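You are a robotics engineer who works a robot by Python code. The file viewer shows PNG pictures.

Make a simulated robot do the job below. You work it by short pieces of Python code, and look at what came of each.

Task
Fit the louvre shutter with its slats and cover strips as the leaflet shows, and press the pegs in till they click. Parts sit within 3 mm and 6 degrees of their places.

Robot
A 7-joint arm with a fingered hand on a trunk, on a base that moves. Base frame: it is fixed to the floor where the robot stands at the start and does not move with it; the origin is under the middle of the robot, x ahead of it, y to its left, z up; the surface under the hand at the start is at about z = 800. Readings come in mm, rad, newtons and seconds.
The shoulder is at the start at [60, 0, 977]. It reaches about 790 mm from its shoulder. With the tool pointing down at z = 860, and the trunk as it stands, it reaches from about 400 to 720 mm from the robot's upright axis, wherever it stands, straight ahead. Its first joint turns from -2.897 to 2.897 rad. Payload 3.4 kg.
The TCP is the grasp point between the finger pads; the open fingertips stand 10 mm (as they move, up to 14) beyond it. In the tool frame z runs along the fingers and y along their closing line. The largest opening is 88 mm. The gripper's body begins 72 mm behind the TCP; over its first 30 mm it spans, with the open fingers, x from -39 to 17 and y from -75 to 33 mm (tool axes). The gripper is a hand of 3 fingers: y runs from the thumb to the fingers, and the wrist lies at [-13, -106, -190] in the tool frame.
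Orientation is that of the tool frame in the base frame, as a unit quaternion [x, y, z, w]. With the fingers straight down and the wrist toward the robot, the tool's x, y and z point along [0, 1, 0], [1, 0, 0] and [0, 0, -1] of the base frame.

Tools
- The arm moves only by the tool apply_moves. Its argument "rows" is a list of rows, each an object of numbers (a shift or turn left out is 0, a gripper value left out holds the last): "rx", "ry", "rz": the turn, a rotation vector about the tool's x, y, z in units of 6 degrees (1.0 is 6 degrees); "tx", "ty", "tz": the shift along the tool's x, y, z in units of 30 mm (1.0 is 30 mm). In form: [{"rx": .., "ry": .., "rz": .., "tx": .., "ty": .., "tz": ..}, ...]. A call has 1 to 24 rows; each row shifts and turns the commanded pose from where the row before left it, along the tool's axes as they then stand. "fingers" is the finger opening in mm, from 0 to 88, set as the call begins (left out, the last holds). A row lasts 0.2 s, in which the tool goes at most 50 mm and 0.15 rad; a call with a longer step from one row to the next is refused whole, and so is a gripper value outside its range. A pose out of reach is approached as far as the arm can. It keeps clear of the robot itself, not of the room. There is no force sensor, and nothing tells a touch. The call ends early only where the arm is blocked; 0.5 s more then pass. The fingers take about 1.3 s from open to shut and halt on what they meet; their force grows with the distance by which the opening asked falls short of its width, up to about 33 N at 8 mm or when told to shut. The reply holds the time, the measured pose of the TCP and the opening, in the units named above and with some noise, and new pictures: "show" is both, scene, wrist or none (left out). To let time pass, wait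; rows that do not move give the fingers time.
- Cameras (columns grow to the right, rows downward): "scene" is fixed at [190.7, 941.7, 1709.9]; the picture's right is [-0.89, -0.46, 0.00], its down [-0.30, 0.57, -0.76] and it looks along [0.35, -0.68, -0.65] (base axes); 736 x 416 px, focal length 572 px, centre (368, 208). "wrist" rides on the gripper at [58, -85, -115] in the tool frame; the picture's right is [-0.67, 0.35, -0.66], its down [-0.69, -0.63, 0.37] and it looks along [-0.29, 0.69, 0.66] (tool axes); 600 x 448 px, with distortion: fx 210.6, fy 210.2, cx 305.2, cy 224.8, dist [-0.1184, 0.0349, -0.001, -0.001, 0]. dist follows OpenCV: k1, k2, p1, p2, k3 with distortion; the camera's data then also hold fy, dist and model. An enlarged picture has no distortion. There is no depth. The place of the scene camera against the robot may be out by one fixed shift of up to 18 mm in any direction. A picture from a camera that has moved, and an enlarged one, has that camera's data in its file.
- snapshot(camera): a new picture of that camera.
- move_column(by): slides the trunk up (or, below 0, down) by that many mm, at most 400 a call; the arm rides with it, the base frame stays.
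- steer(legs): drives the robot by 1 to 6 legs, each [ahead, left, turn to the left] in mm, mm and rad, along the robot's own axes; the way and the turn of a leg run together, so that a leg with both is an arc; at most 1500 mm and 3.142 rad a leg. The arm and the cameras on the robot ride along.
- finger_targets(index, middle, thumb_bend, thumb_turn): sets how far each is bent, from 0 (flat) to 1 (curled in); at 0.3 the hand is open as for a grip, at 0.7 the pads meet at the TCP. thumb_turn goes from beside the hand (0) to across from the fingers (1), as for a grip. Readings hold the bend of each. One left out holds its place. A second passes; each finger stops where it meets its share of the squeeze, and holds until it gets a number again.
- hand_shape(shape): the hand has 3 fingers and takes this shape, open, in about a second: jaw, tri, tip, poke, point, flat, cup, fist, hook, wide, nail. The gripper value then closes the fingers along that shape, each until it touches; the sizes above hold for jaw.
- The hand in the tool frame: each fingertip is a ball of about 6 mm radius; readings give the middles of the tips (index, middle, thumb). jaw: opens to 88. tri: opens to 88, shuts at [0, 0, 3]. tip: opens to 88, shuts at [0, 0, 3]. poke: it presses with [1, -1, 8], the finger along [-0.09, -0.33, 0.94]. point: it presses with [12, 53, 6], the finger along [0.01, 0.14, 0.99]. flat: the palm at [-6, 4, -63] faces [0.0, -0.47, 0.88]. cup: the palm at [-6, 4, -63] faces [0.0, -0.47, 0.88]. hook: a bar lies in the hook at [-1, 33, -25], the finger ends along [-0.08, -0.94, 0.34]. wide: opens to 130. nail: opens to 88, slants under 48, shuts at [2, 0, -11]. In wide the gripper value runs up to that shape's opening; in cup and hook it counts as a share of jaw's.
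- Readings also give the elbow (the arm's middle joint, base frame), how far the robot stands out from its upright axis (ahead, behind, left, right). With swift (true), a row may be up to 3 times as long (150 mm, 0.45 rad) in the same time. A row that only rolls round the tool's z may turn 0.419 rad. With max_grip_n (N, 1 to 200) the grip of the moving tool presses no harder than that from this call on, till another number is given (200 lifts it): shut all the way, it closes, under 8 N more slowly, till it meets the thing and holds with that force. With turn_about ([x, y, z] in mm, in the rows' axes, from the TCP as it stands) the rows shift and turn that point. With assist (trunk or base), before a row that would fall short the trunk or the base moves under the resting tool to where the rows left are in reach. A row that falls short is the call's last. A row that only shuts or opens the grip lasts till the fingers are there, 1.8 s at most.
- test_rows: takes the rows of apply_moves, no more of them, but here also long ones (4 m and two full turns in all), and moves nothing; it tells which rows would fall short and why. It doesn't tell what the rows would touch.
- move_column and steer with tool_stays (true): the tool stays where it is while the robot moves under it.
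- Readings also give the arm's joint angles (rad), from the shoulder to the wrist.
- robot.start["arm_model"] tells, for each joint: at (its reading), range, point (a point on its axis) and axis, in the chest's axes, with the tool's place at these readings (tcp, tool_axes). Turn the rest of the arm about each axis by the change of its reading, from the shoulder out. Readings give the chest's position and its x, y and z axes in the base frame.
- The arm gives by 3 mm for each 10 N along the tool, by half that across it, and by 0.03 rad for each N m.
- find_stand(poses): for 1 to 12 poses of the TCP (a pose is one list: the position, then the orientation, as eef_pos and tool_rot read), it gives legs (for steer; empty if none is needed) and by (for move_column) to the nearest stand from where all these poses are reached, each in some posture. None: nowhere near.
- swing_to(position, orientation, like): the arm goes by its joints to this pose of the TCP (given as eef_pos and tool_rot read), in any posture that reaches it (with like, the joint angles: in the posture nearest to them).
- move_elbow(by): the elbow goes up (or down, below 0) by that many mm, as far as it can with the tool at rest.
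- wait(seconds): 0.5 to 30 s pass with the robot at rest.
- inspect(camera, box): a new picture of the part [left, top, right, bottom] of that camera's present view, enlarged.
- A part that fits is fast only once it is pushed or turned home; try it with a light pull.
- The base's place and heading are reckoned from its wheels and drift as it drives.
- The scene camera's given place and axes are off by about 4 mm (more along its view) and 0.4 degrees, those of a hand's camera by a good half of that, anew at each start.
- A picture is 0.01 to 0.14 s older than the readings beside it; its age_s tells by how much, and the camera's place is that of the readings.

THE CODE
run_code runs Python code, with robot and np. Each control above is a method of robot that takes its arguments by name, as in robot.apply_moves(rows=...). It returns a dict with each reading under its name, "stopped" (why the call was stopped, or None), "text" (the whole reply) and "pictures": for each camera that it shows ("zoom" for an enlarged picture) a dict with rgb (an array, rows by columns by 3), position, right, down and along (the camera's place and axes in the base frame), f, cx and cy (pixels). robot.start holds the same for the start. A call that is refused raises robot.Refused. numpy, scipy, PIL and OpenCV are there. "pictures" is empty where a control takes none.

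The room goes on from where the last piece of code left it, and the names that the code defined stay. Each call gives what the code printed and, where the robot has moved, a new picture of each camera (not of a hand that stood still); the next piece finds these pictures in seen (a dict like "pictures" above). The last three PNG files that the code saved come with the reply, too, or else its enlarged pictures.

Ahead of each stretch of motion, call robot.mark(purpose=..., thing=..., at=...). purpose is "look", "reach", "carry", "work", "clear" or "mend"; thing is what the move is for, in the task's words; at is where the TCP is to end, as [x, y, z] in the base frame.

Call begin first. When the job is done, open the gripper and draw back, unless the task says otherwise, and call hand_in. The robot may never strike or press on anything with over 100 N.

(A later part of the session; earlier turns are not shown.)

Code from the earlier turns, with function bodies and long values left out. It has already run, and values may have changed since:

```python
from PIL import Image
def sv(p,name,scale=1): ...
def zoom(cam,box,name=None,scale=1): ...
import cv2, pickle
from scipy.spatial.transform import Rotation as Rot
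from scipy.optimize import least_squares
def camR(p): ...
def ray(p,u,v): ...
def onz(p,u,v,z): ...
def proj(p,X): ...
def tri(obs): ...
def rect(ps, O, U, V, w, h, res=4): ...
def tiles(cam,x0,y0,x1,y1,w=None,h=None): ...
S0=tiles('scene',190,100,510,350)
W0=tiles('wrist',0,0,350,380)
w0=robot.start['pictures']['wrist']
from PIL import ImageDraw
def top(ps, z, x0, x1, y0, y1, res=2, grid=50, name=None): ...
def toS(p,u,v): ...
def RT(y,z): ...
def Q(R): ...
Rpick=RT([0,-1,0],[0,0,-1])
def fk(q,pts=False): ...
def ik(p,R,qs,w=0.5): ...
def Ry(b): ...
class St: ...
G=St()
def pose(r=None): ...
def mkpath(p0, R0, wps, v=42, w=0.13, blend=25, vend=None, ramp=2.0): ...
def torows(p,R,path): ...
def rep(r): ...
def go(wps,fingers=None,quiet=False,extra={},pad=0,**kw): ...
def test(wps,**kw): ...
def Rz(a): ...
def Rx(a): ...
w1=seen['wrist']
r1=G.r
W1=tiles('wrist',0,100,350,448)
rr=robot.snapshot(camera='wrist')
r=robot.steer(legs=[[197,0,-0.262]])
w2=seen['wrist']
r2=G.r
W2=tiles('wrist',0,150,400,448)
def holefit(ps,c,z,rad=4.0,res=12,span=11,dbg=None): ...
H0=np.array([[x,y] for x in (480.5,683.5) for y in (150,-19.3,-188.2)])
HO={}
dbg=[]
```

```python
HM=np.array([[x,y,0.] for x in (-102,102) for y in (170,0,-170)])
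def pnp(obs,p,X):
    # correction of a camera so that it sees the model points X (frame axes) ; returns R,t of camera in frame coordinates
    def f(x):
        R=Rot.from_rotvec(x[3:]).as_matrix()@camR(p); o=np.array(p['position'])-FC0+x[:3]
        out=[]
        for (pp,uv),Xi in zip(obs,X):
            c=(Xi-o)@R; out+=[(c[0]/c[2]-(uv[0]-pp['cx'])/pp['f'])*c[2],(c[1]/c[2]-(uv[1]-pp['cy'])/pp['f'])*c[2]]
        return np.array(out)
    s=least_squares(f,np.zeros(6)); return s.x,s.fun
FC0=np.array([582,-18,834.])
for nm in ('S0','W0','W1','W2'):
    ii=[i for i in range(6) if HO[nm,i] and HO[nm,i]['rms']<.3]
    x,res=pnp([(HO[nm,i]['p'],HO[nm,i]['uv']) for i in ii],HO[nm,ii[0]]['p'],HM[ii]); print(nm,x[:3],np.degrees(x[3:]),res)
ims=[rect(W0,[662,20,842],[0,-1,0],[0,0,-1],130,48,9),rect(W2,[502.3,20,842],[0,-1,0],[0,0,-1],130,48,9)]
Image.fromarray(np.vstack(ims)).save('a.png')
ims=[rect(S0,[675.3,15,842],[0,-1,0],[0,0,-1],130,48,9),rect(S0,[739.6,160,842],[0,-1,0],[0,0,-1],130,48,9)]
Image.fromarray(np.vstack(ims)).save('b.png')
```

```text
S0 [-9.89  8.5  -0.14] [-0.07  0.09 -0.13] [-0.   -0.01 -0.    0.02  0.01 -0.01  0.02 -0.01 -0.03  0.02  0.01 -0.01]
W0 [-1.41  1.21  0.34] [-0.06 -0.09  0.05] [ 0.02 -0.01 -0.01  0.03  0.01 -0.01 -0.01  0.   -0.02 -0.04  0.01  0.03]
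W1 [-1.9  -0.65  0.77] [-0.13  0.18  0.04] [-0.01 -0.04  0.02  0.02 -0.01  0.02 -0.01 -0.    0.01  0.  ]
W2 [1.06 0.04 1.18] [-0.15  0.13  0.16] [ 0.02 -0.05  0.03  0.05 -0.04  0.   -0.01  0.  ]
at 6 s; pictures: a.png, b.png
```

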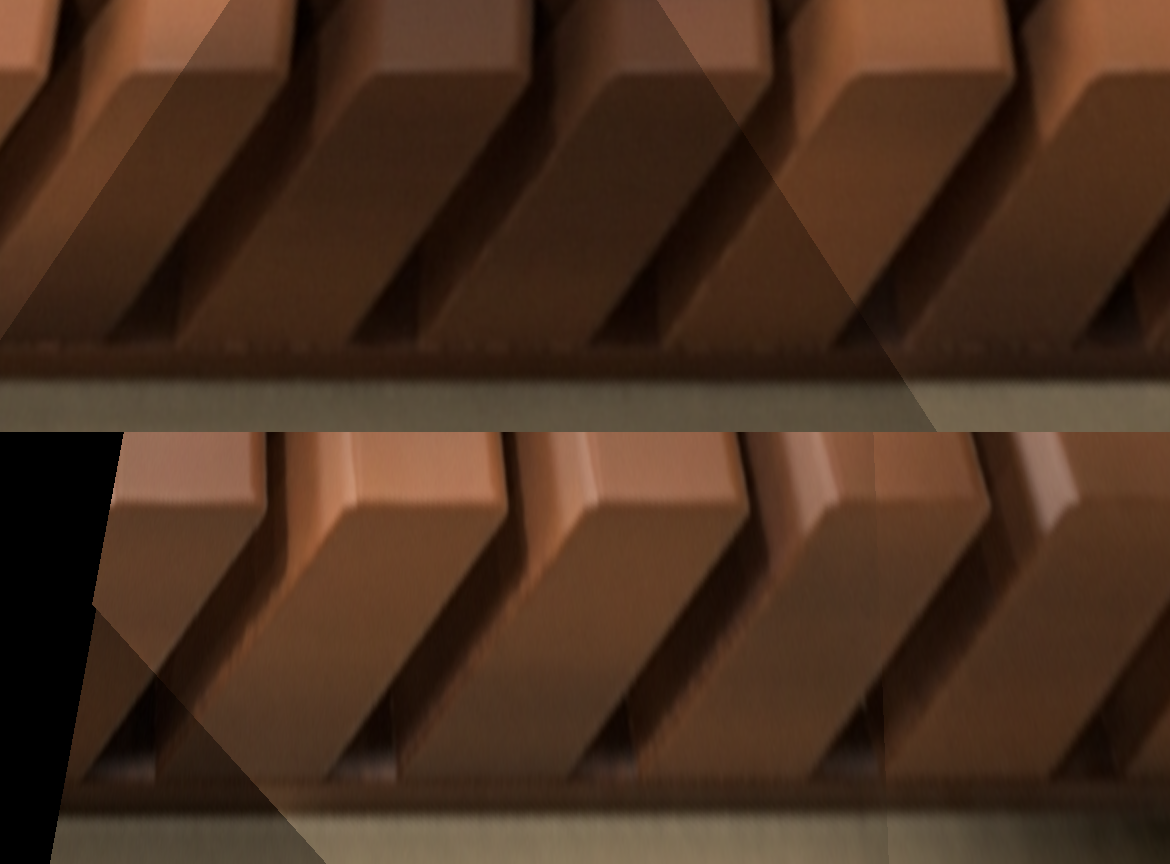

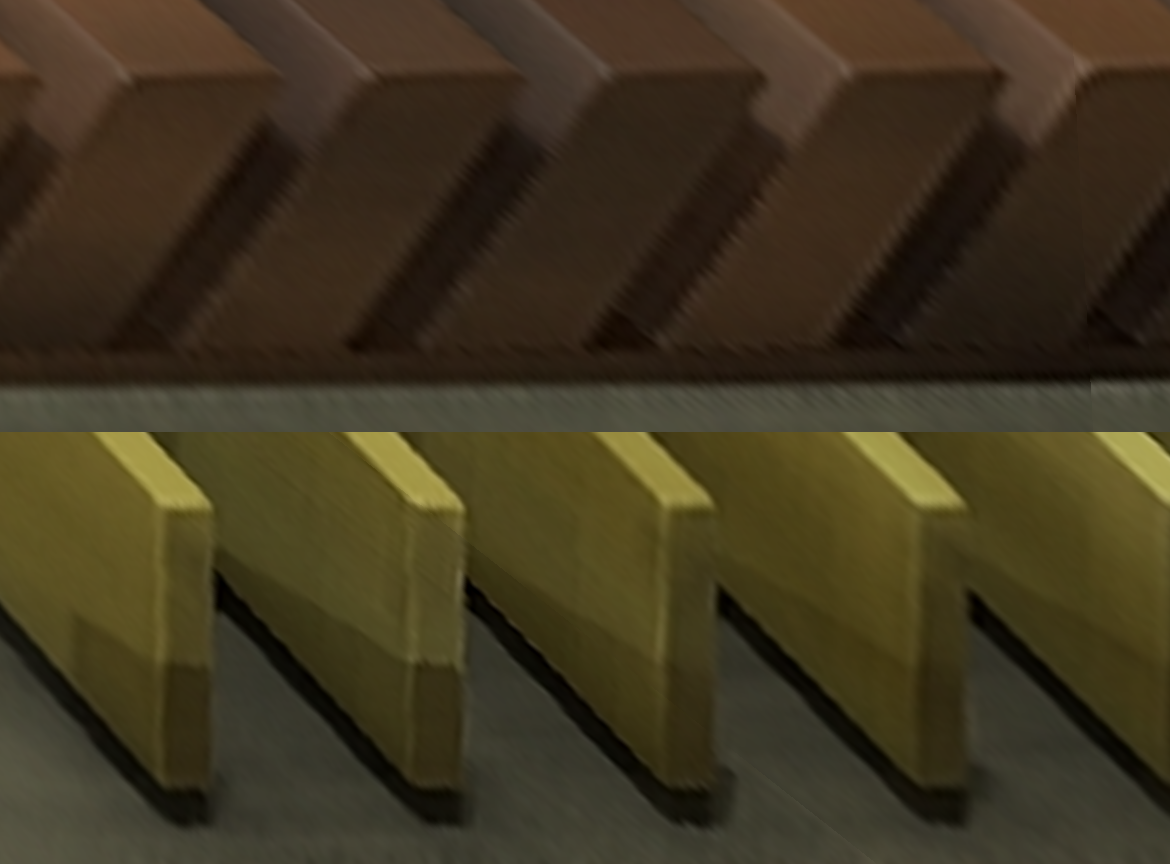

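```python
for W in (W0,W1,W2):
    print(np.std([p['position'] for p in W],0),np.std([p['right'] for p in W],0)*1000, W[0]['position'])
print(w2['position'],w1['position'])
def recam(ps,x):
    out=[]
    for p in ps:
        R=Rot.from_rotvec(x[3:]).as_matrix()@camR(p); q=dict(p); q['position']=np.array(p['position'])-FC0+x[:3]; q['right'],q['down'],q['along']=R.T; out.append(q)
    return out
FV={};CX={}
for nm,ps in (('S0',S0),('W0',W0),('W1',W1),('W2',W2)):
    ii=[i for i in range(6) if HO[nm,i] and HO[nm,i]['rms']<.3]
    x,res=pnp([(HO[nm,i]['p'],HO[nm,i]['uv']) for i in ii],HO[nm,ii[0]]['p'],HM[ii]); FV[nm]=recam(ps,x); CX[nm]=x
def side(ps,x,y1,w,res,z1=6,h=44,g=5):
    I=Image.fromarray(rect(ps,[x,y1,z1],[0,-1,0],[0,0,-1],w,h,res)); d=ImageDraw.Draw(I)
    for y in np.arange(np.floor(y1/g)*g,y1-w,-g):
        for z in np.arange(5,z1-h,-g):
            u,v=(y1-y)*res,(z1-z)*res; d.line([u-2,v,u+2,v],fill=(0,255,255)); d.line([u,v-2,u,v+2],fill=(0,255,255))
        d.text(((y1-y)*res-6,0),str(int(y)),fill=(0,255,255))
    return np.array(I)
def gam(a,g=0.6): return (255*(a/255.)**g).astype(np.uint8)
Image.fromarray(gam(np.vstack([side(FV['W0'],80,10,75,16),side(FV['W2'],-80,10,75,16)]))).save('a.png')
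A=[np.array(top(FV[k],0,*xx,-70,10,14,5)) for k,xx in (('W2',(75,100)),('W2',(-100,-75)),('S0',(75,100)),('S0',(-100,-75)))]
Image.fromarray(gam(np.vstack(A),.8)).save('b.png')
A=[np.array(top(FV[k],0,*xx,-160,-70,13,5)) for k,xx in (('W2',(315,335)),('W2',(135,155)),('S0',(315,335)),('S0',(135,155)))]
Image.fromarray(np.vstack(A)).save('c.png')
```

```text
[0. 0. 0.] [0. 0. 0.] [ 367.8  -44.3 1180. ]
[0. 0. 0.] [0. 0. 0.] [ 433.6  134.7 1157.1]
[0. 0. 0.] [0. 0. 0.] [ 645.1   -4.6 1156.4]
[ 645.1   -4.6 1156.4] [ 433.6  134.7 1157.1]
at 6 s; pictures: a.png, b.png, c.png
```

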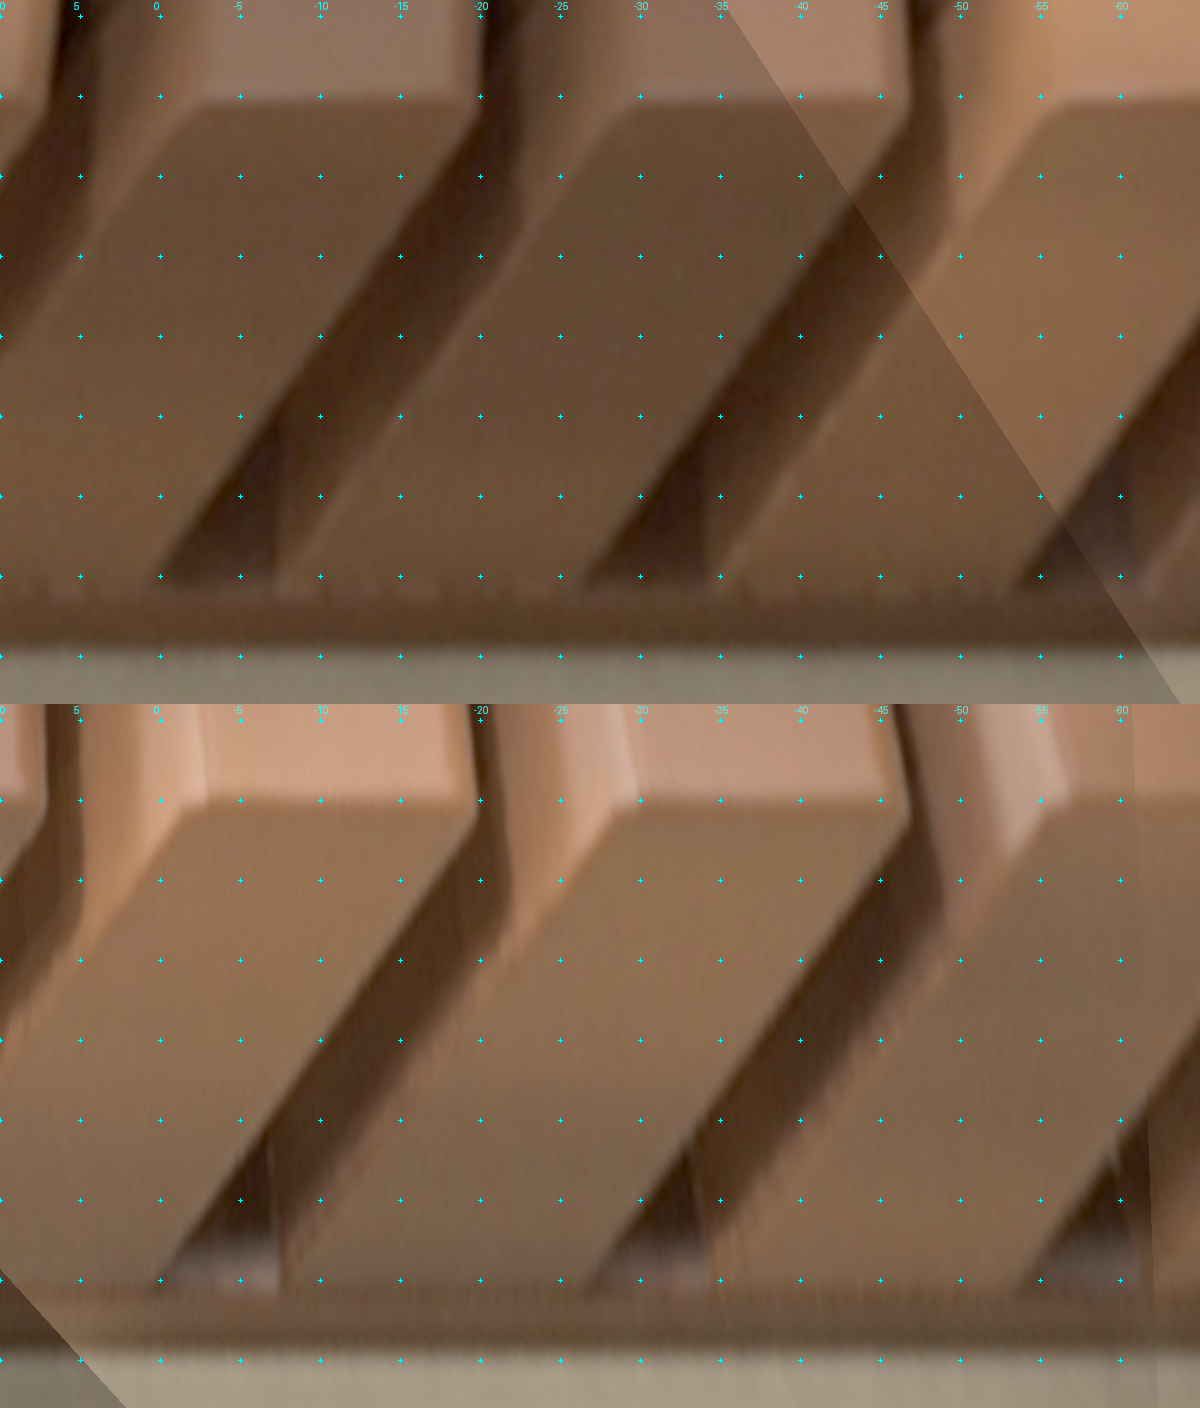

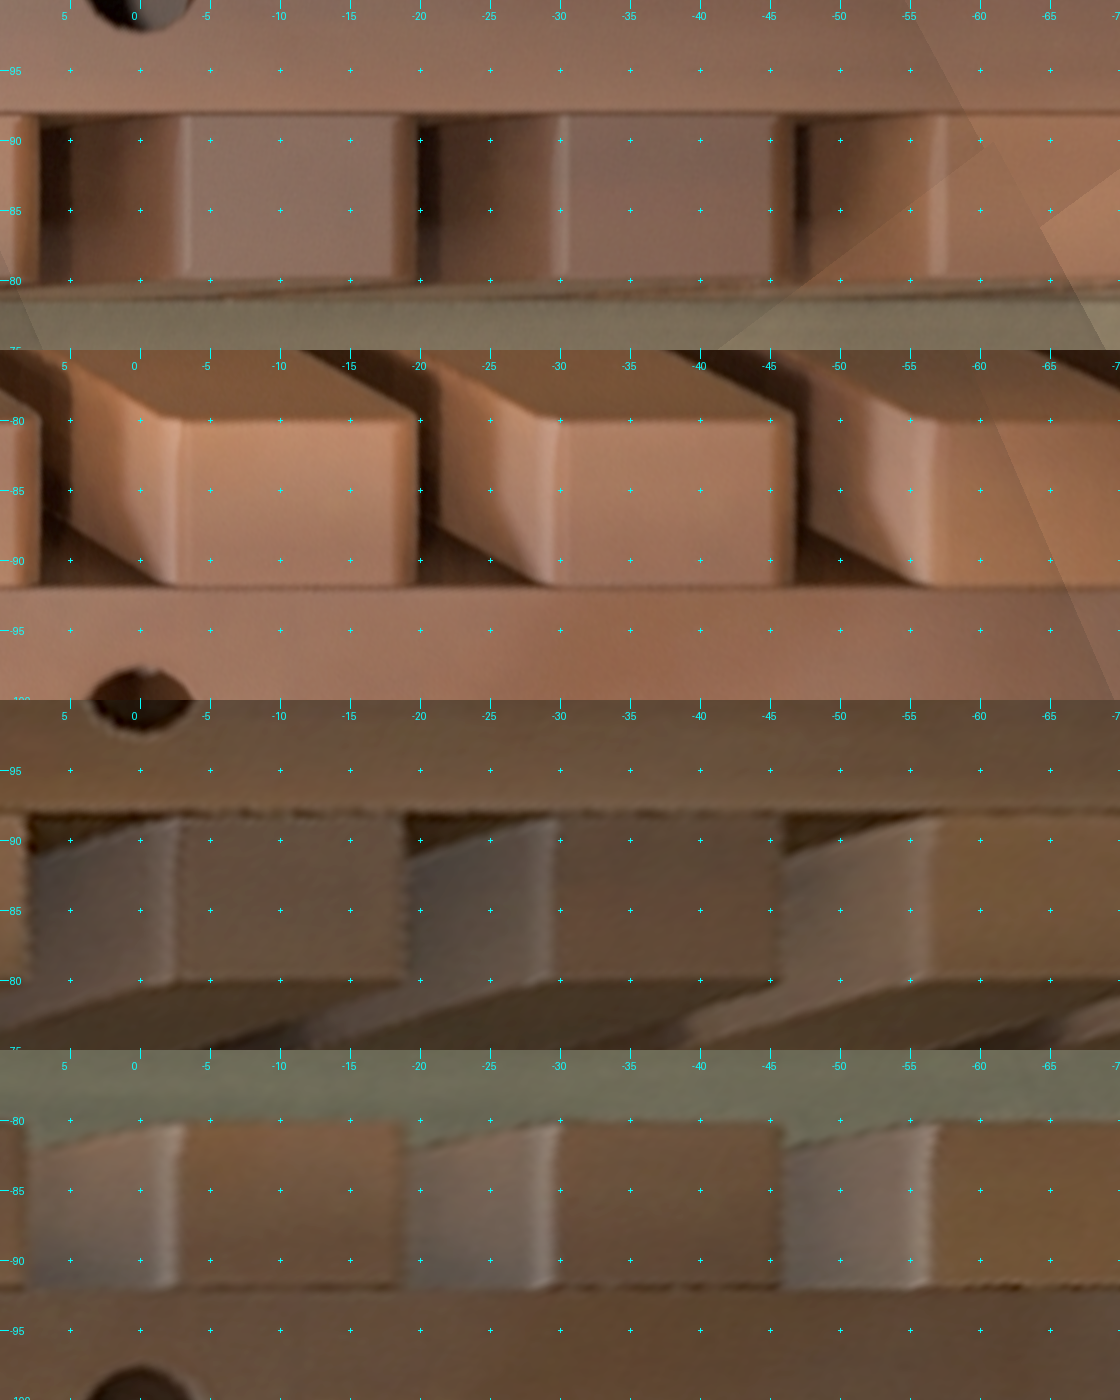

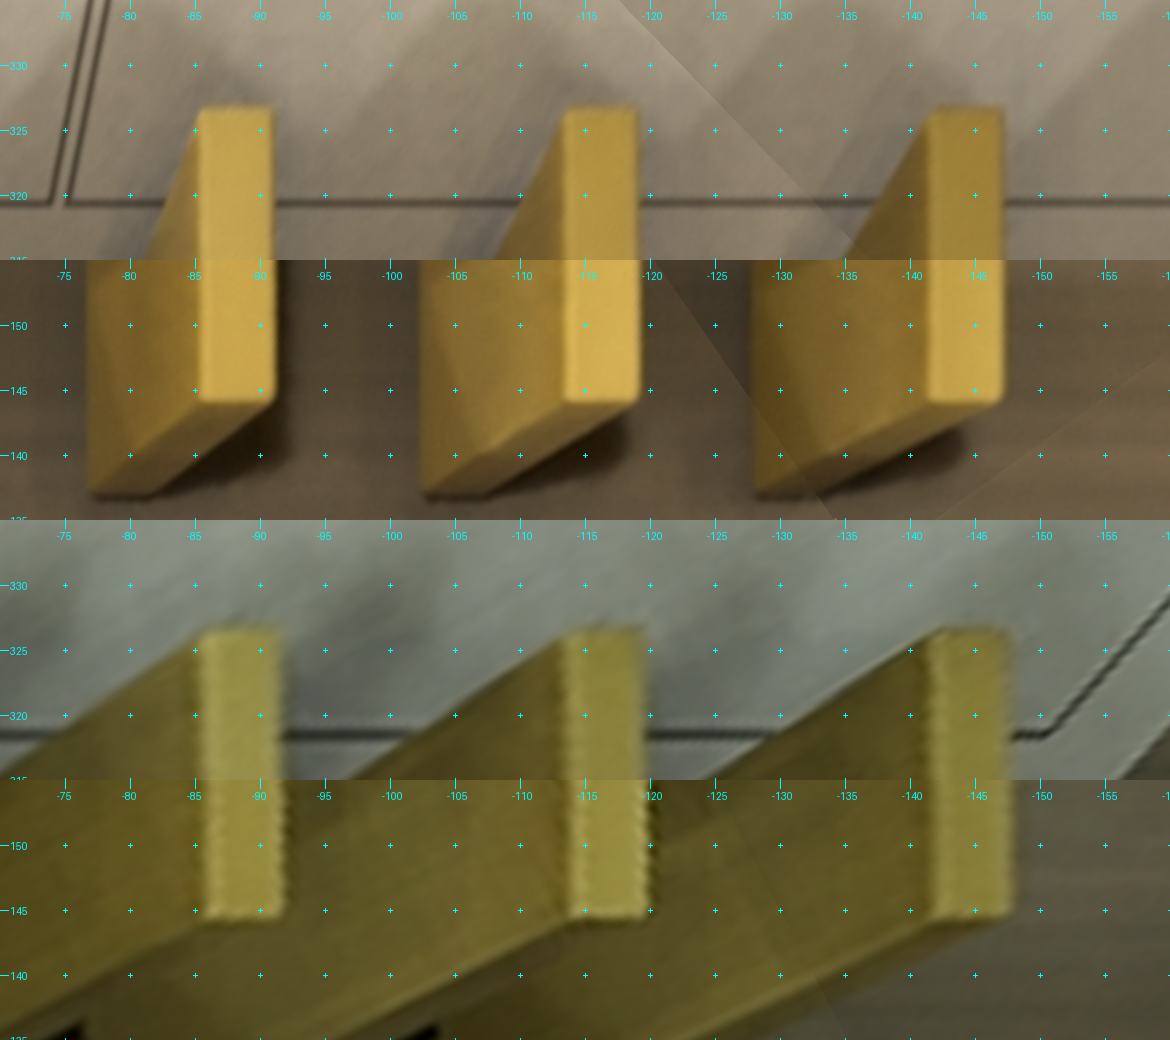

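```python
# nominal camera mount from the readings
VIEWS=[]  # dict(name, tp,tR (tool in base), obs=[(Xmodel, normalised xy)], epoch)
Ms=[];Mp=[]
for r_,w_ in ((robot.start,w0),(r1,w1),(r2,w2)):
    p,R=pose(r_); Ms.append(R.T@camR(w_)); Mp.append(R.T@(np.array(w_['position'])-p))
MR0=Rot.from_matrix(Ms).mean().as_matrix(); Mp0=np.mean(Mp,0); print(np.array(Mp))
def toolfromcam(p):
    R=camR(p)@MR0.T; return np.array(p['position'])-R@Mp0,R
def nxy(o): return (o['uv']-[o['p']['cx'],o['p']['cy']])/o['p']['f']
for nm,w_,ep in (('W0',w0,0),('W1',w1,0),('W2',w2,1)):
    tp,tR=toolfromcam(w_)
    VIEWS.append(dict(name=nm,tp=tp,tR=tR,ep=ep,obs=[(HM[i],nxy(HO[nm,i])) for i in range(6) if HO[nm,i] and HO[nm,i]['rms']<.3]))
def calib(V=None,sp=0.3,sa=0.06,verbose=True):
    V=V or VIEWS; ne=max(v['ep'] for v in V)+1
    def un(x):
        MR=Rot.from_rotvec(x[3:6]).as_matrix()@MR0; Mp=Mp0+x[:3]; T=[]
        for e in range(ne):
            y=x[6+6*e:12+6*e]; T.append((FC0+y[:3],Rot.from_rotvec(y[3:]).as_matrix()))
        return Mp,MR,T
    def f(x):
        Mp,MR,T=un(x); out=[x[:3]/2.0,x[3:6]/np.radians(.25)]
        for e in range(ne):
            y=x[6+6*e:12+6*e]; out+=[y[:3]/[20,20,2],y[3:]/np.radians([.08,.08,2])]
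            if e: out+=[[(y[2]-x[8])/0.4]]
        for k,v in enumerate(V):
            d=x[6+6*ne+6*k:12+6*ne+6*k]; out+=[d[:3]/sp,d[3:]/np.radians(sa)]
            tR=Rot.from_rotvec(d[3:]).as_matrix()@v['tR']; tp=v['tp']+d[:3]
            o=tp+tR@Mp; R=tR@MR; t,RF=T[v['ep']]
            for X,xy in v['obs']:
                c=(RF@X+t-o)@R; out.append((c[:2]/c[2]-xy)*c[2]/0.06)
        return np.concatenate(out)
    s=least_squares(f,np.zeros(6+6*ne+6*len(V)),x_scale='jac'); x=s.x
    G.Mp,G.MR,T=un(x); G.tF,G.RF=T[-1]
    if verbose:
        C=np.sqrt(np.diag(np.linalg.inv(s.jac.T@s.jac)))
        print('mount',x[:3],np.degrees(x[3:6]),'sd',C[:3]); print('frame',G.tF,np.degrees(Rot.from_matrix(G.RF).as_rotvec()),'sd',C[6*ne:6*ne+3],'cost',s.cost)
        for k,v in list(enumerate(V))[-6:]: d=x[6+6*ne+6*k:12+6*ne+6*k]; print(' ',v['name'],d[:3],np.degrees(d[3:]))
calib()
def F2B(p,R=None):
    return G.RF@np.array(p,float)+G.tF if R is None else (G.RF@np.array(p,float)+G.tF,G.RF@R)
def B2F(p,R=None):
    return G.RF.T@(np.array(p,float)-G.tF) if R is None else (G.RF.T@(np.array(p,float)-G.tF),G.RF.T@R)
G.cp,G.cR=pose(r2)
RP=Ry(15)@Rpick
pg=F2B([225.5,-144.4,28],RP)
test([pg])
robot.mark(purpose='reach',thing='first slat',at=pg[0].tolist())
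r=go([pg])
```

```text
[[  56.9   -85.7  -113.7 ]
 [  58.34  -84.82 -114.59]
 [  57.6   -85.04 -114.1 ]]
mount [ 0.87  1.37 -0.4 ] [-0.12 -0.14 -0.03] sd [0.66 0.5  1.16]
frame [581.5  -19.03 833.72] [ 0.03  0.01 -0.18] sd [0.8  0.76 1.15] cost 4.269282637108559
  W0 [ 0.03  0.01 -0.13] [ 0.03 -0.   -0.02]
  W1 [-0.04 -0.01 -0.06] [-0.01  0.03  0.02]
  W2 [0.  0.  0.2] [-0.01  0.    0.  ]
9 every row is in reach
fingertips at the last pose, as now bent (base frame): [[813.0, -179.0, 859.0], [799.0, -179.0, 856.0], [808.0, -148.0, 859.0]]
9 rows t 8.2 stop None pos [ 807.4 -163.8  862.1] err [0.84 0.34 0.49] rot err(deg) [-0.01  0.17  0.06] w 17.9 q [ 0.1   0.8   0.52  1.28 -1.15  1.16  2.15]
at 8 s; pictures: scene, wrist
```

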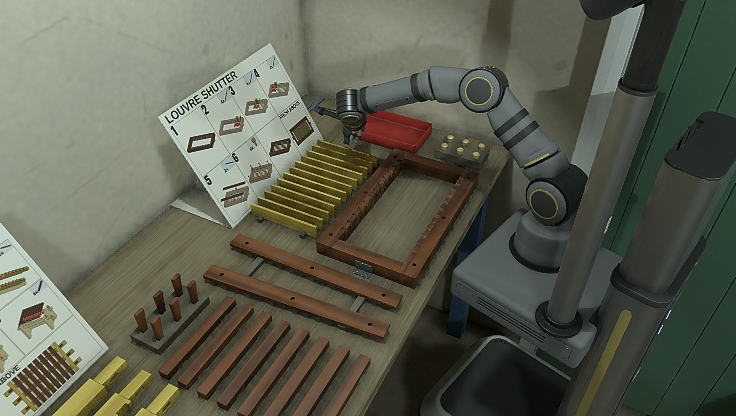

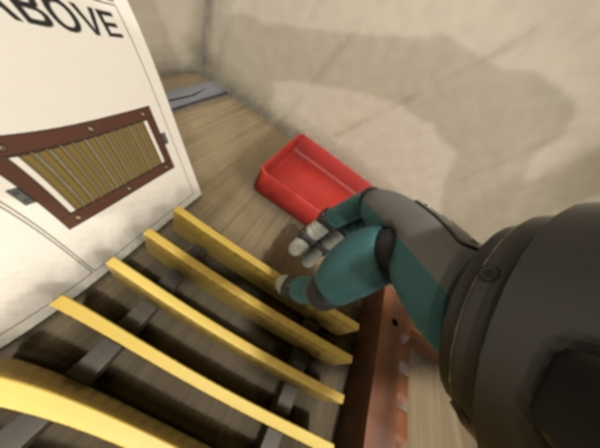

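```python
w3=seen['wrist']; print(w3['position'],toolfromcam(w3)[0])
for i in range(3):
    r=robot.wait(seconds=0.5); w=robot.snapshot(camera='wrist')['pictures']['wrist']
    q=np.array(r['joint angles']); a,b=fk(q); Rc=np.array(r['chest axes'])
    print(r['eef_pos'],r['tool_rot'],w['position'],toolfromcam(w)[0],np.degrees(Rot.from_matrix(toolfromcam(w)[1]@G.cR.T).as_rotvec()),r['chest position'])
G.r=r
def fixS(p): return recam([p],CX['S0'])[0]
def fixW(p):
    tp,tR=toolfromcam(p); o,R=B2F(tp+tR@G.Mp,tR@G.MR); q=dict(p); q['position']=o; q['right'],q['down'],q['along']=R.T; return q
def draw(p,segs=(),pts=(),name=None,scale=1.6,col=(0,255,255)):
    I=Image.fromarray(np.asarray(p['rgb']).astype(np.uint8)); I=I.resize((int(I.width*scale),int(I.height*scale)),Image.LANCZOS); d=ImageDraw.Draw(I)
    for a,b in segs:
        uv=(proj(p,np.linspace(a,b,20))+.5)*scale-.5; d.line([tuple(x) for x in uv],fill=col)
    for X,rad in pts:
        u,v=(proj(p,X)+.5)*scale-.5; rr=rad*p['f']*scale/((X-p['position'])@camR(p)[:,2]); d.ellipse([u-rr,v-rr,u+rr,v+rr],outline=(255,0,255))
    if name: I.save(name)
    return I
def boxsegs(c,R,dim):
    h=np.array(dim)/2; S=[]
    for ax in range(3):
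        o=[i for i in range(3) if i!=ax]
        for s1 in (-1,1):
            for s2 in (-1,1):
                a=np.zeros(3);a[o[0]]=s1*h[o[0]];a[o[1]]=s2*h[o[1]];b=a.copy();a[ax]=-h[ax];b[ax]=h[ax];S.append((c+R@a,c+R@b))
    return S
SD=(182.5,6,32)
def toolF(p): return B2F(*toolfromcam(p))
tp,tR=toolF(w); tips=[(tp+tR@np.array(t),6) for t in r['fingertips']]
segs=sum([boxsegs(np.array([235.5,-144.4+28*k,-16.2]),np.eye(3),SD) for k in range(3)],[])
draw(fixW(zoom('wrist',[150,180,420,400])),segs,tips,'a.png',2)
draw(fixS(zoom('scene',[300,105,422,174])),segs,tips,'b.png',1.8)
```

```text
[834.4 -78.  986.5] [ 807.8  -162.66  861.1 ]
[807.4, -163.7, 862.2] [0.991, -0.001, 0.13, 0.0] [834.3 -77.9 986.7] [ 807.85 -162.58  861.27] [ 0.16  0.01 -0.02] [192.3, -23.6, 977.6]
[807.4, -163.7, 862.2] [0.991, -0.001, 0.13, 0.0] [834.3 -77.9 986.7] [ 807.85 -162.57  861.27] [ 0.16  0.01 -0.02] [192.3, -23.6, 977.6]
[807.3, -163.7, 862.2] [0.991, -0.001, 0.13, 0.0] [834.3 -77.9 986.7] [ 807.84 -162.58  861.28] [ 0.16  0.02 -0.02] [192.3, -23.6, 977.6]
at 10 s; pictures: scene, wrist, a.png, b.png
```

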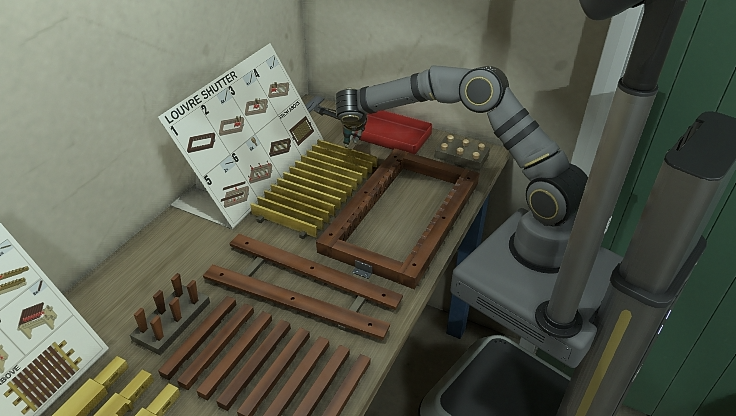

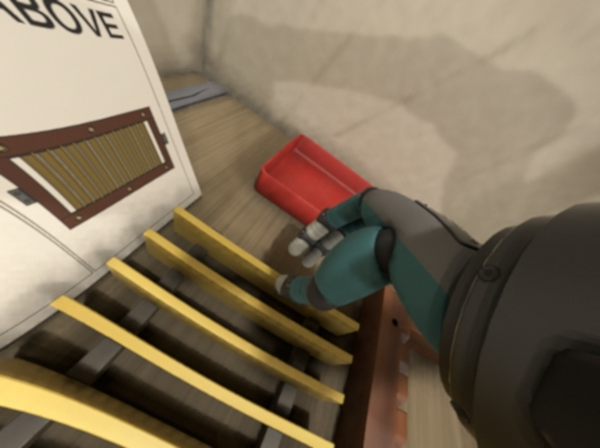

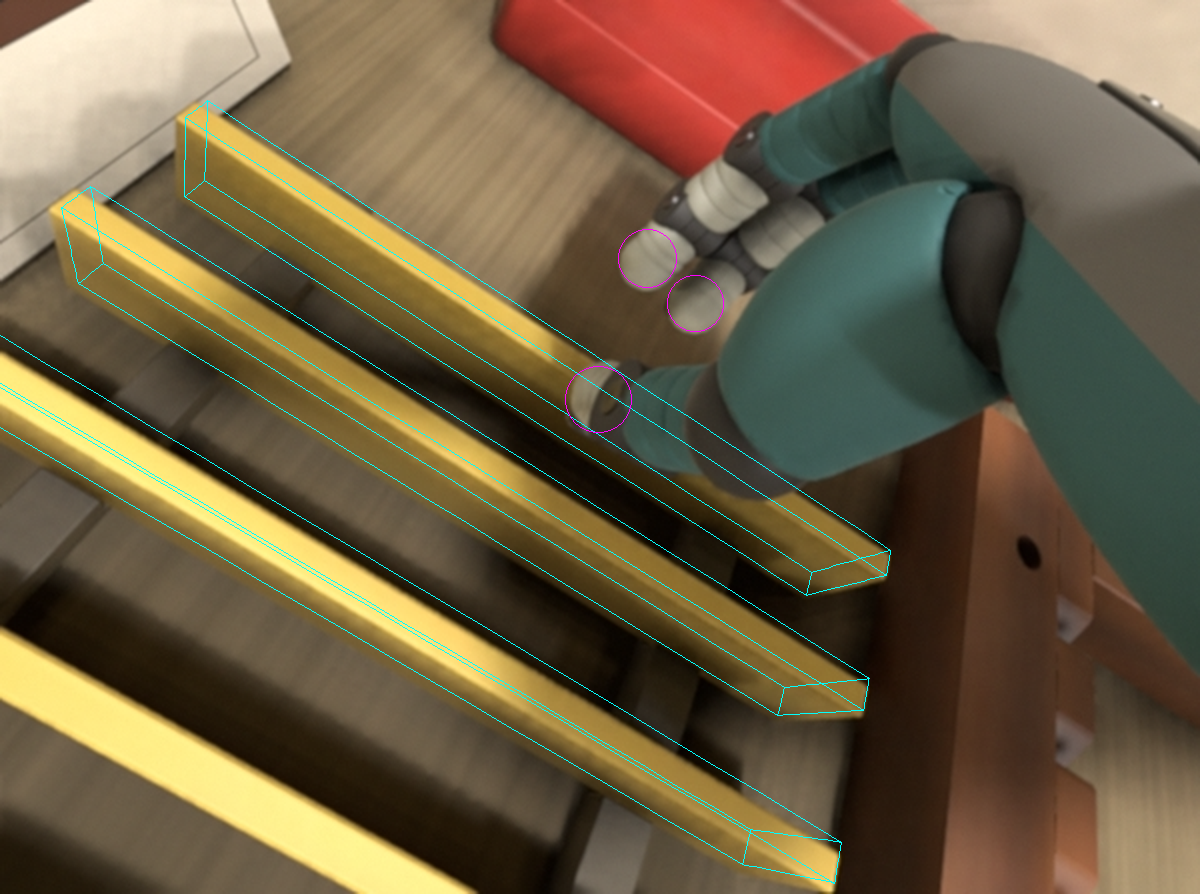

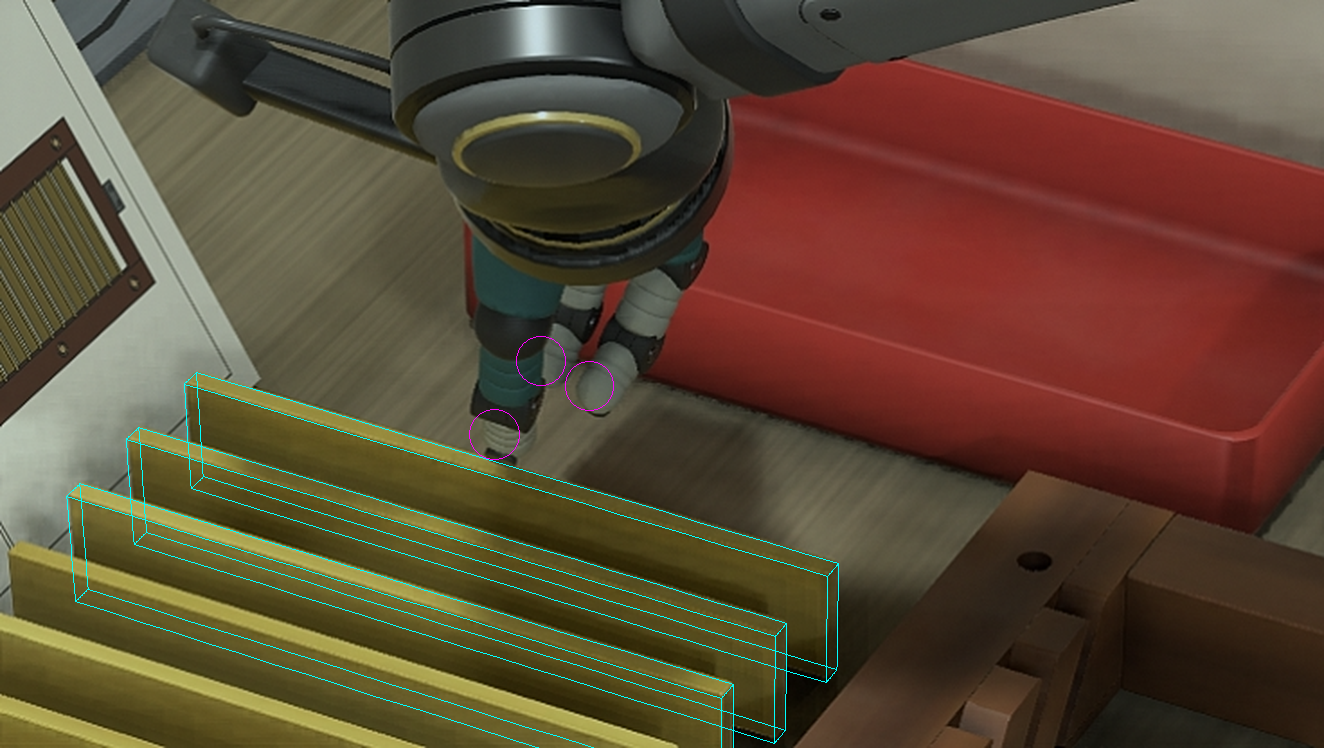

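```python
from matplotlib.path import Path as MPath
```

```text
Traceback (most recent call last):
  File "code20", line 2, in <module>
    from matplotlib.path import Path as MPath
ModuleNotFoundError: No module named 'matplotlib'
at 10 s; pictures: none, as the robot has not moved
```

```python
HANDPOLY=np.array([(284,236),(316,205),(372,183),(470,230),(600,195),(600,448),(474,448),(436,388),(428,345),(388,292),(330,316),(272,300),(272,274),(290,268)],np.int32)
HMASK=np.zeros((448,600),np.uint8); cv2.fillPoly(HMASK,[HANDPOLY],1)
WK={k:w0[k] for k in ('f','fy','cx','cy','dist')}
def inhand(p,X):
    q=dict(WK,position=p['position'],right=p['right'],down=p['down'],along=p['along']); uv=np.round(proj(q,X)).astype(int)
    return HMASK[np.clip(uv[:,1],0,447),np.clip(uv[:,0],0,599)]>0
def occluded(o,X,boxes,eps=0.25):
    m=np.zeros(len(X),bool)
    for c,R,dim in boxes:
        h=np.array(dim)/2-eps; a=(o-c)@R; d=(X-o)@R; d=np.where(abs(d)<1e-9,1e-9,d)
        t1=(-h-a)/d;t2=(h-a)/d; tn=np.minimum(t1,t2).max(1); tf=np.maximum(t1,t2).min(1)
        m|=(tn<tf)&(tn<1)&(tf>0)
    return m
def samp(segs,step=3.,trim=1.2):
    X=[];T=[]
    for a,b in segs:
        a=np.array(a,float);b=np.array(b,float);L=np.linalg.norm(b-a); t=(b-a)/L; n=max(int((L-2*trim)/(step if L>45 else step/2.5))+1,2)
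        for s in np.linspace(trim,L-trim,n): X.append(a+t*s);T.append(t)
    return np.array(X),np.array(T)
def silsegs(c,R,dim,o,all_=False):
    # edges of a box (box axes) that bound its outline seen from o
    h=np.array(dim)/2; a=(o-c)@R; S=[]
    for ax in range(3):
        i,j=[k for k in range(3) if k!=ax]
        for s1 in (-1,1):
            for s2 in (-1,1):
                v1=a[i]*s1>h[i]; v2=a[j]*s2>h[j]
                if (v1!=v2) or (all_ and v1 and v2):
                    u=np.zeros(3);u[i]=s1*(h[i]-.12);u[j]=s2*(h[j]-.12);w=u.copy();u[ax]=-h[ax];w[ax]=h[ax];S.append((u,w))
    return S
def prep(p):
    if 'fl' not in p: p['fl']=cv2.GaussianBlur(np.asarray(p['rgb']).astype(np.float32),(0,0),1.0)
    return p['fl']
def findedges(ps,X,T,rng,minc=5):
    # ps: tiles of one camera pose. returns index, normalised xy found, normal, strength
    p0=ps[0]; R=camR(p0); o=np.array(p0['position']); c=(X-o)@R; ok=c[:,2]>20; z=np.where(ok,c[:,2],1e3); xy=c[:,:2]/z[:,None]
    c2=(X+T*.5-o)@R; t=c2[:,:2]/np.where(ok,c2[:,2],1e3)[:,None]-xy; t/=np.linalg.norm(t,axis=1)[:,None]+1e-12; n=np.stack([-t[:,1],t[:,0]],1)
    M=[]
    for p in ps:
        uv=xy*p['f']+[p['cx'],p['cy']]; h,w=p['rgb'].shape[:2]; m=np.minimum(np.minimum(uv[:,0],w-1-uv[:,0]),np.minimum(uv[:,1],h-1-uv[:,1]))
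        need=(rng+.6)*p['f']/z; M.append(np.where(m>need,p['f']*10+m,-1))
    M=np.array(M); bi=M.argmax(0); ok&=M.max(0)>0
    s=np.linspace(-rng-.4,rng+.4,61); out=[]
    for k,p in enumerate(ps):
        I=np.where(ok&(bi==k))[0]
        if not len(I): continue
        im=prep(p); pr=0
        for a in (-.6,-.3,0,.3,.6):
            uv=(xy[I,None]+(n[I,None]*s[None,:,None]+t[I,None]*a)/z[I,None,None])*p['f']+[p['cx'],p['cy']]
            pr=pr+cv2.remap(im,uv[...,0].astype(np.float32),uv[...,1].astype(np.float32),cv2.INTER_LINEAR)/5
        g=np.linalg.norm(np.gradient(pr,axis=1),axis=2)/(s[1]-s[0]); gw=g*np.exp(-.5*(s/(rng*1.0))**2)
        for j,i in enumerate(I):
            a=gw[j].argmax()
            while 0<a<60 and g[j,a+1]>g[j,a]: a+=1
            while 0<a<60 and g[j,a-1]>g[j,a]: a-=1
            if a<2 or a>58 or g[j,a]<minc: continue
            lo=a;hi=a
            while lo>0 and g[j,lo-1]>.6*g[j,a] and g[j,lo-1]<=g[j,lo]*1.02: lo-=1
            while hi<60 and g[j,hi+1]>.6*g[j,a] and g[j,hi+1]<=g[j,hi]*1.02: hi+=1
            ww=g[j,lo:hi+1]-.59*g[j,a]; d=ww@s[lo:hi+1]/ww.sum()
            out.append((i,*(xy[i]+n[i]*d/z[i]),*n[i],g[j,a]))
    return np.array(out).reshape(-1,6)
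def setcam(ps,o,R):
    for p in ps: p['position']=o; p['right'],p['down'],p['along']=R.T
def fitcam(ps,segs,boxes,rngs=(3,2,1.2,.7),holes=(),prior=(3,.5),step=4.,verbose=True):
    X,T=samp(segs,step); o0=np.array(ps[0]['position']); Rc0=camR(ps[0]); x=np.zeros(6)
    def cam(x): return o0+x[:3],Rot.from_rotvec(x[3:]).as_matrix()@Rc0
    for rng in rngs:
        o,R=cam(x); setcam(ps,o,R); v=~occluded(o,X,boxes)&~inhand(ps[0],X); Xv=X[v]
        E=findedges(ps,Xv,T[v],rng); Xi=Xv[E[:,0].astype(int)]
        def f(x):
            o,R=cam(x); c=(Xi-o)@R; r=((c[:,:2]/c[:,2:]-E[:,1:3])*E[:,3:5]).sum(1)*c[:,2]; hh=[]
            for Xh,xy in holes:
                c=(Xh-o)@R; hh+=list(np.tile((c[:2]/c[2]-xy)*c[2],12))
            return np.r_[r,hh,x[:3]/prior[0]*.15,x[3:]/np.radians(prior[1])*.15]
        s=least_squares(f,x,loss='cauchy',f_scale=max(rng*.2,.15),x_scale=[1,1,1,.005,.005,.005]); x=s.x
    setcam(ps,*cam(x)); r=s.fun[:len(E)]
    if verbose: print('cam',x[:3],np.degrees(x[3:]),'n',len(E),'inl',np.sum(abs(r)<.3),'med',round(np.median(abs(r)),2),'holes',s.fun[len(E):-6].reshape(-1,24)[:,:2].ravel())
    return x
def camtool(p):
    R=camR(p)@G.MR.T; return np.array(p['position'])-R@G.Mp,R
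RACK={k:(np.array([235.5,-144.4+28*k,-16.2]),np.eye(3),SD) for k in range(12)}
def rackmodel(o,ks):
    return [(RACK[k][0]+RACK[k][1]@a,RACK[k][0]+RACK[k][1]@b) for k in ks for a,b in silsegs(*RACK[k],o)]
FBOX=[(np.array([s*106,0,-17.]),np.eye(3),(28,410,34)) for s in (-1,1)]+[(np.array([0,s*190,-17.]),np.eye(3),(184,30,34)) for s in (-1,1)]
FSEG=[((s*120,-205,0),(s*120,205,0)) for s in (-1,1)]+[((-120,s*205,0),(120,s*205,0)) for s in (-1,1)]
def wt(x0,y0,x1,y1,w=160,h=120): return [fixW(p) for p in tiles('wrist',x0,y0,x1,y1,w,h)]
ps=wt(40,180,440,448)
x=fitcam(ps,rackmodel(ps[0]['position'],range(5))+FSEG,list(RACK.values())+FBOX)
tp2,tR2=camtool(ps[0]); print('tool by camera',tp2,np.degrees(Rot.from_matrix(tR2@RP.T).as_rotvec()),'by readings',B2F(pose()[0]))
z=fixW(zoom('wrist',[100,180,440,440])); setcam([z],ps[0]['position'],camR(ps[0]))
tips=[(tp2+tR2@np.array(t),6) for t in G.r['fingertips']]
draw(z,rackmodel(z['position'],range(5))+FSEG,tips,'a.png',2)
draw(fixS(zoom('scene',[325,120,385,160])),segs,tips,'b.png',1.4)
```

```text
cam [-0.09 -1.94 -1.41] [-0.02  0.19 -0.12] n 542 inl 485 med 0.09 holes []
tool by camera [ 226.1  -144.76   26.37] [ 0.14  0.2  -0.14] by readings [ 226.24 -143.96   28.59]
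at 10 s; pictures: a.png, b.png
```

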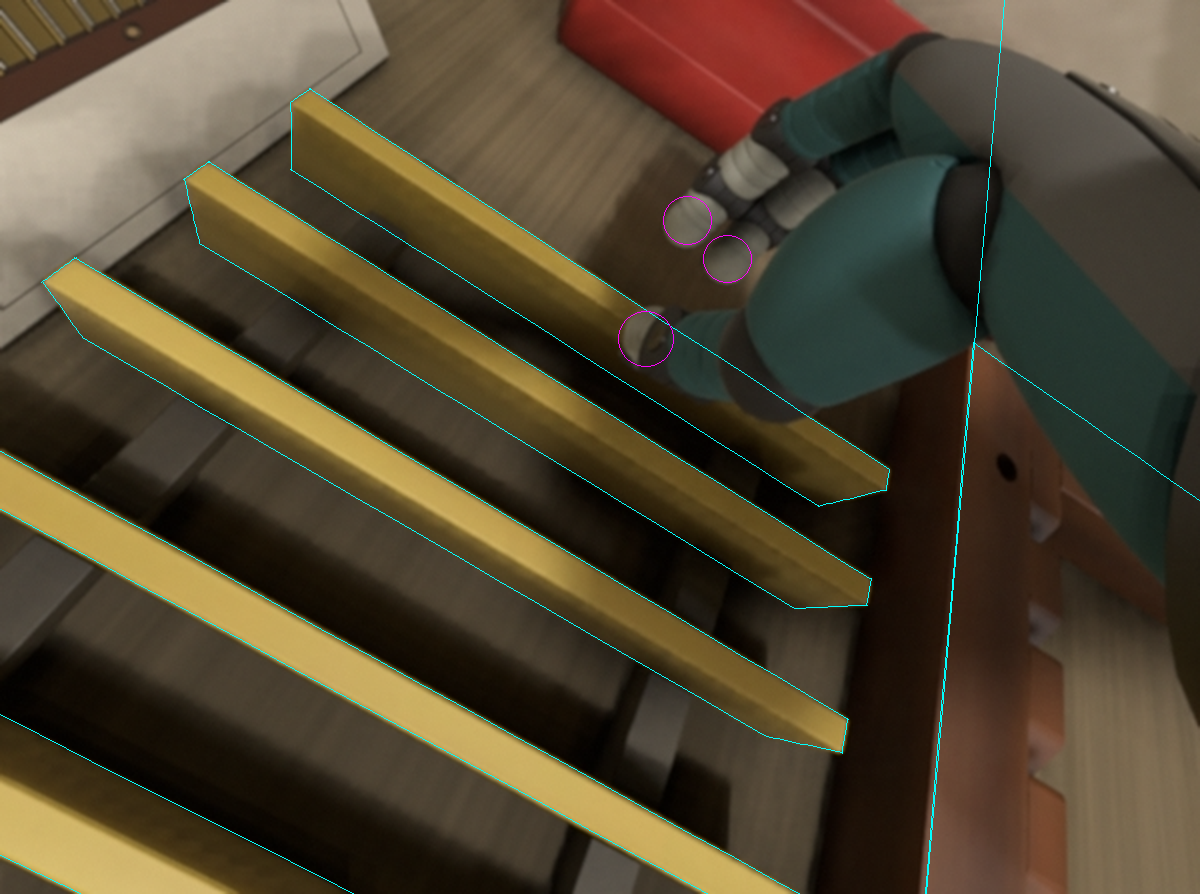

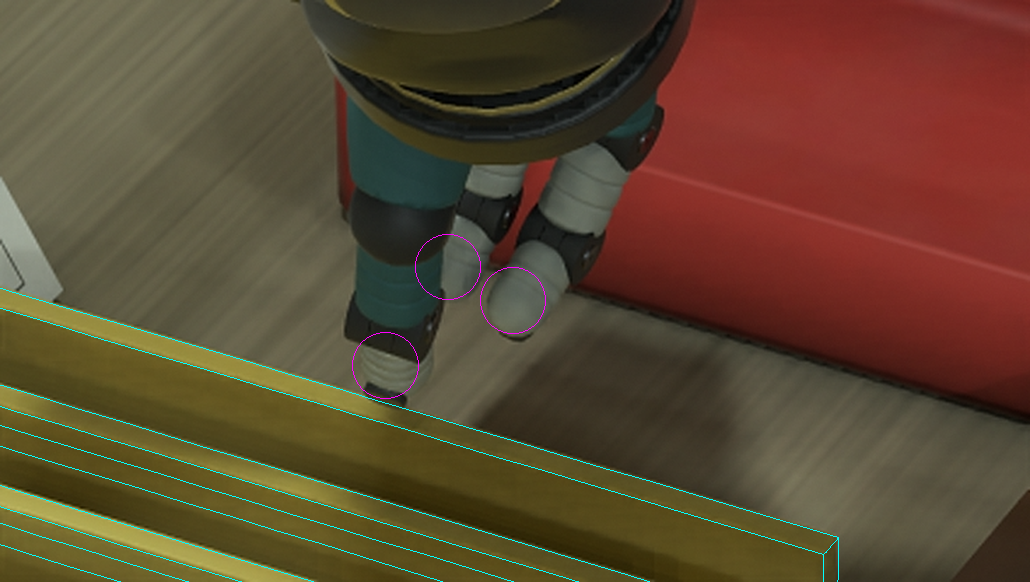

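```python
def relmove(cur,want):
    # cur, want: (p,R) of the tool in frame axes, cur as measured by the camera -> commanded pose in the base frame
    dR=G.RF@want[1]@cur[1].T@G.RF.T
    return G.cp+G.RF@(want[0]-cur[0]),dR@G.cR
tgt=relmove((tp2,tR2),(np.array([226,-144.4,-2.7]),RP))
robot.mark(purpose='reach',thing='first slat',at=tgt[0].tolist())
go([tgt],v=14,ramp=1.5)
def grip(f,n=None,rows=1):
    a=dict(rows=[dict(tx=0.)]*rows,fingers=f)
    if n: a['max_grip_n']=n
    r=robot.apply_moves(**a); G.r=r; rep(r); print('tips',r['fingertips'],r['bend']); return r
grip(0,15)
ps=wt(40,180,440,448)
x=fitcam(ps,rackmodel(ps[0]['position'],range(1,5))+FSEG,list(RACK.values())+FBOX)
tp2,tR2=camtool(ps[0]); print('tool by camera',tp2,np.degrees(Rot.from_matrix(tR2@RP.T).as_rotvec()),'by readings',B2F(pose()[0]))
z=fixW(zoom('wrist',[100,160,440,420])); setcam([z],ps[0]['position'],camR(ps[0]))
tips=[(tp2+tR2@np.array(t),6) for t in G.r['fingertips']]
draw(z,rackmodel(z['position'],range(5))+FSEG,tips,'a.png',2)
draw(fixS(zoom('scene',[325,125,385,165])),segs,tips,'b.png',1.4)
```

```text
4 rows t 10.9 stop None pos [ 806.6 -163.1  831.9] err [ 0.15  0.67 -0.64] rot err(deg) [ 0.13  0.25 -0.08] w 17.9 q [ 0.11  0.85  0.52  1.3  -1.2   1.13  2.21]
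t 12.4 stop None pos [ 806.3 -163.4  831.9] err [-0.15  0.37 -0.64] rot err(deg) [ 0.14  0.25 -0.19] w 0.0 q [ 0.11  0.85  0.52  1.3  -1.2   1.13  2.21]
tips [[10.1, 4.4, 3.4], [-10.0, 6.0, 2.3], [0.6, -8.3, 3.2]] [0.69, 0.7, 0.69, 1.0]
cam [ 2.78 -0.36 -1.97] [-0.03  0.73 -0.06] n 377 inl 329 med 0.11 holes []
tool by camera [ 226.67 -144.87   -2.45] [ 0.03  0.77 -0.26] by readings [ 225.24 -143.68   -1.71]
at 12 s; pictures: scene, wrist, a.png, b.png
```

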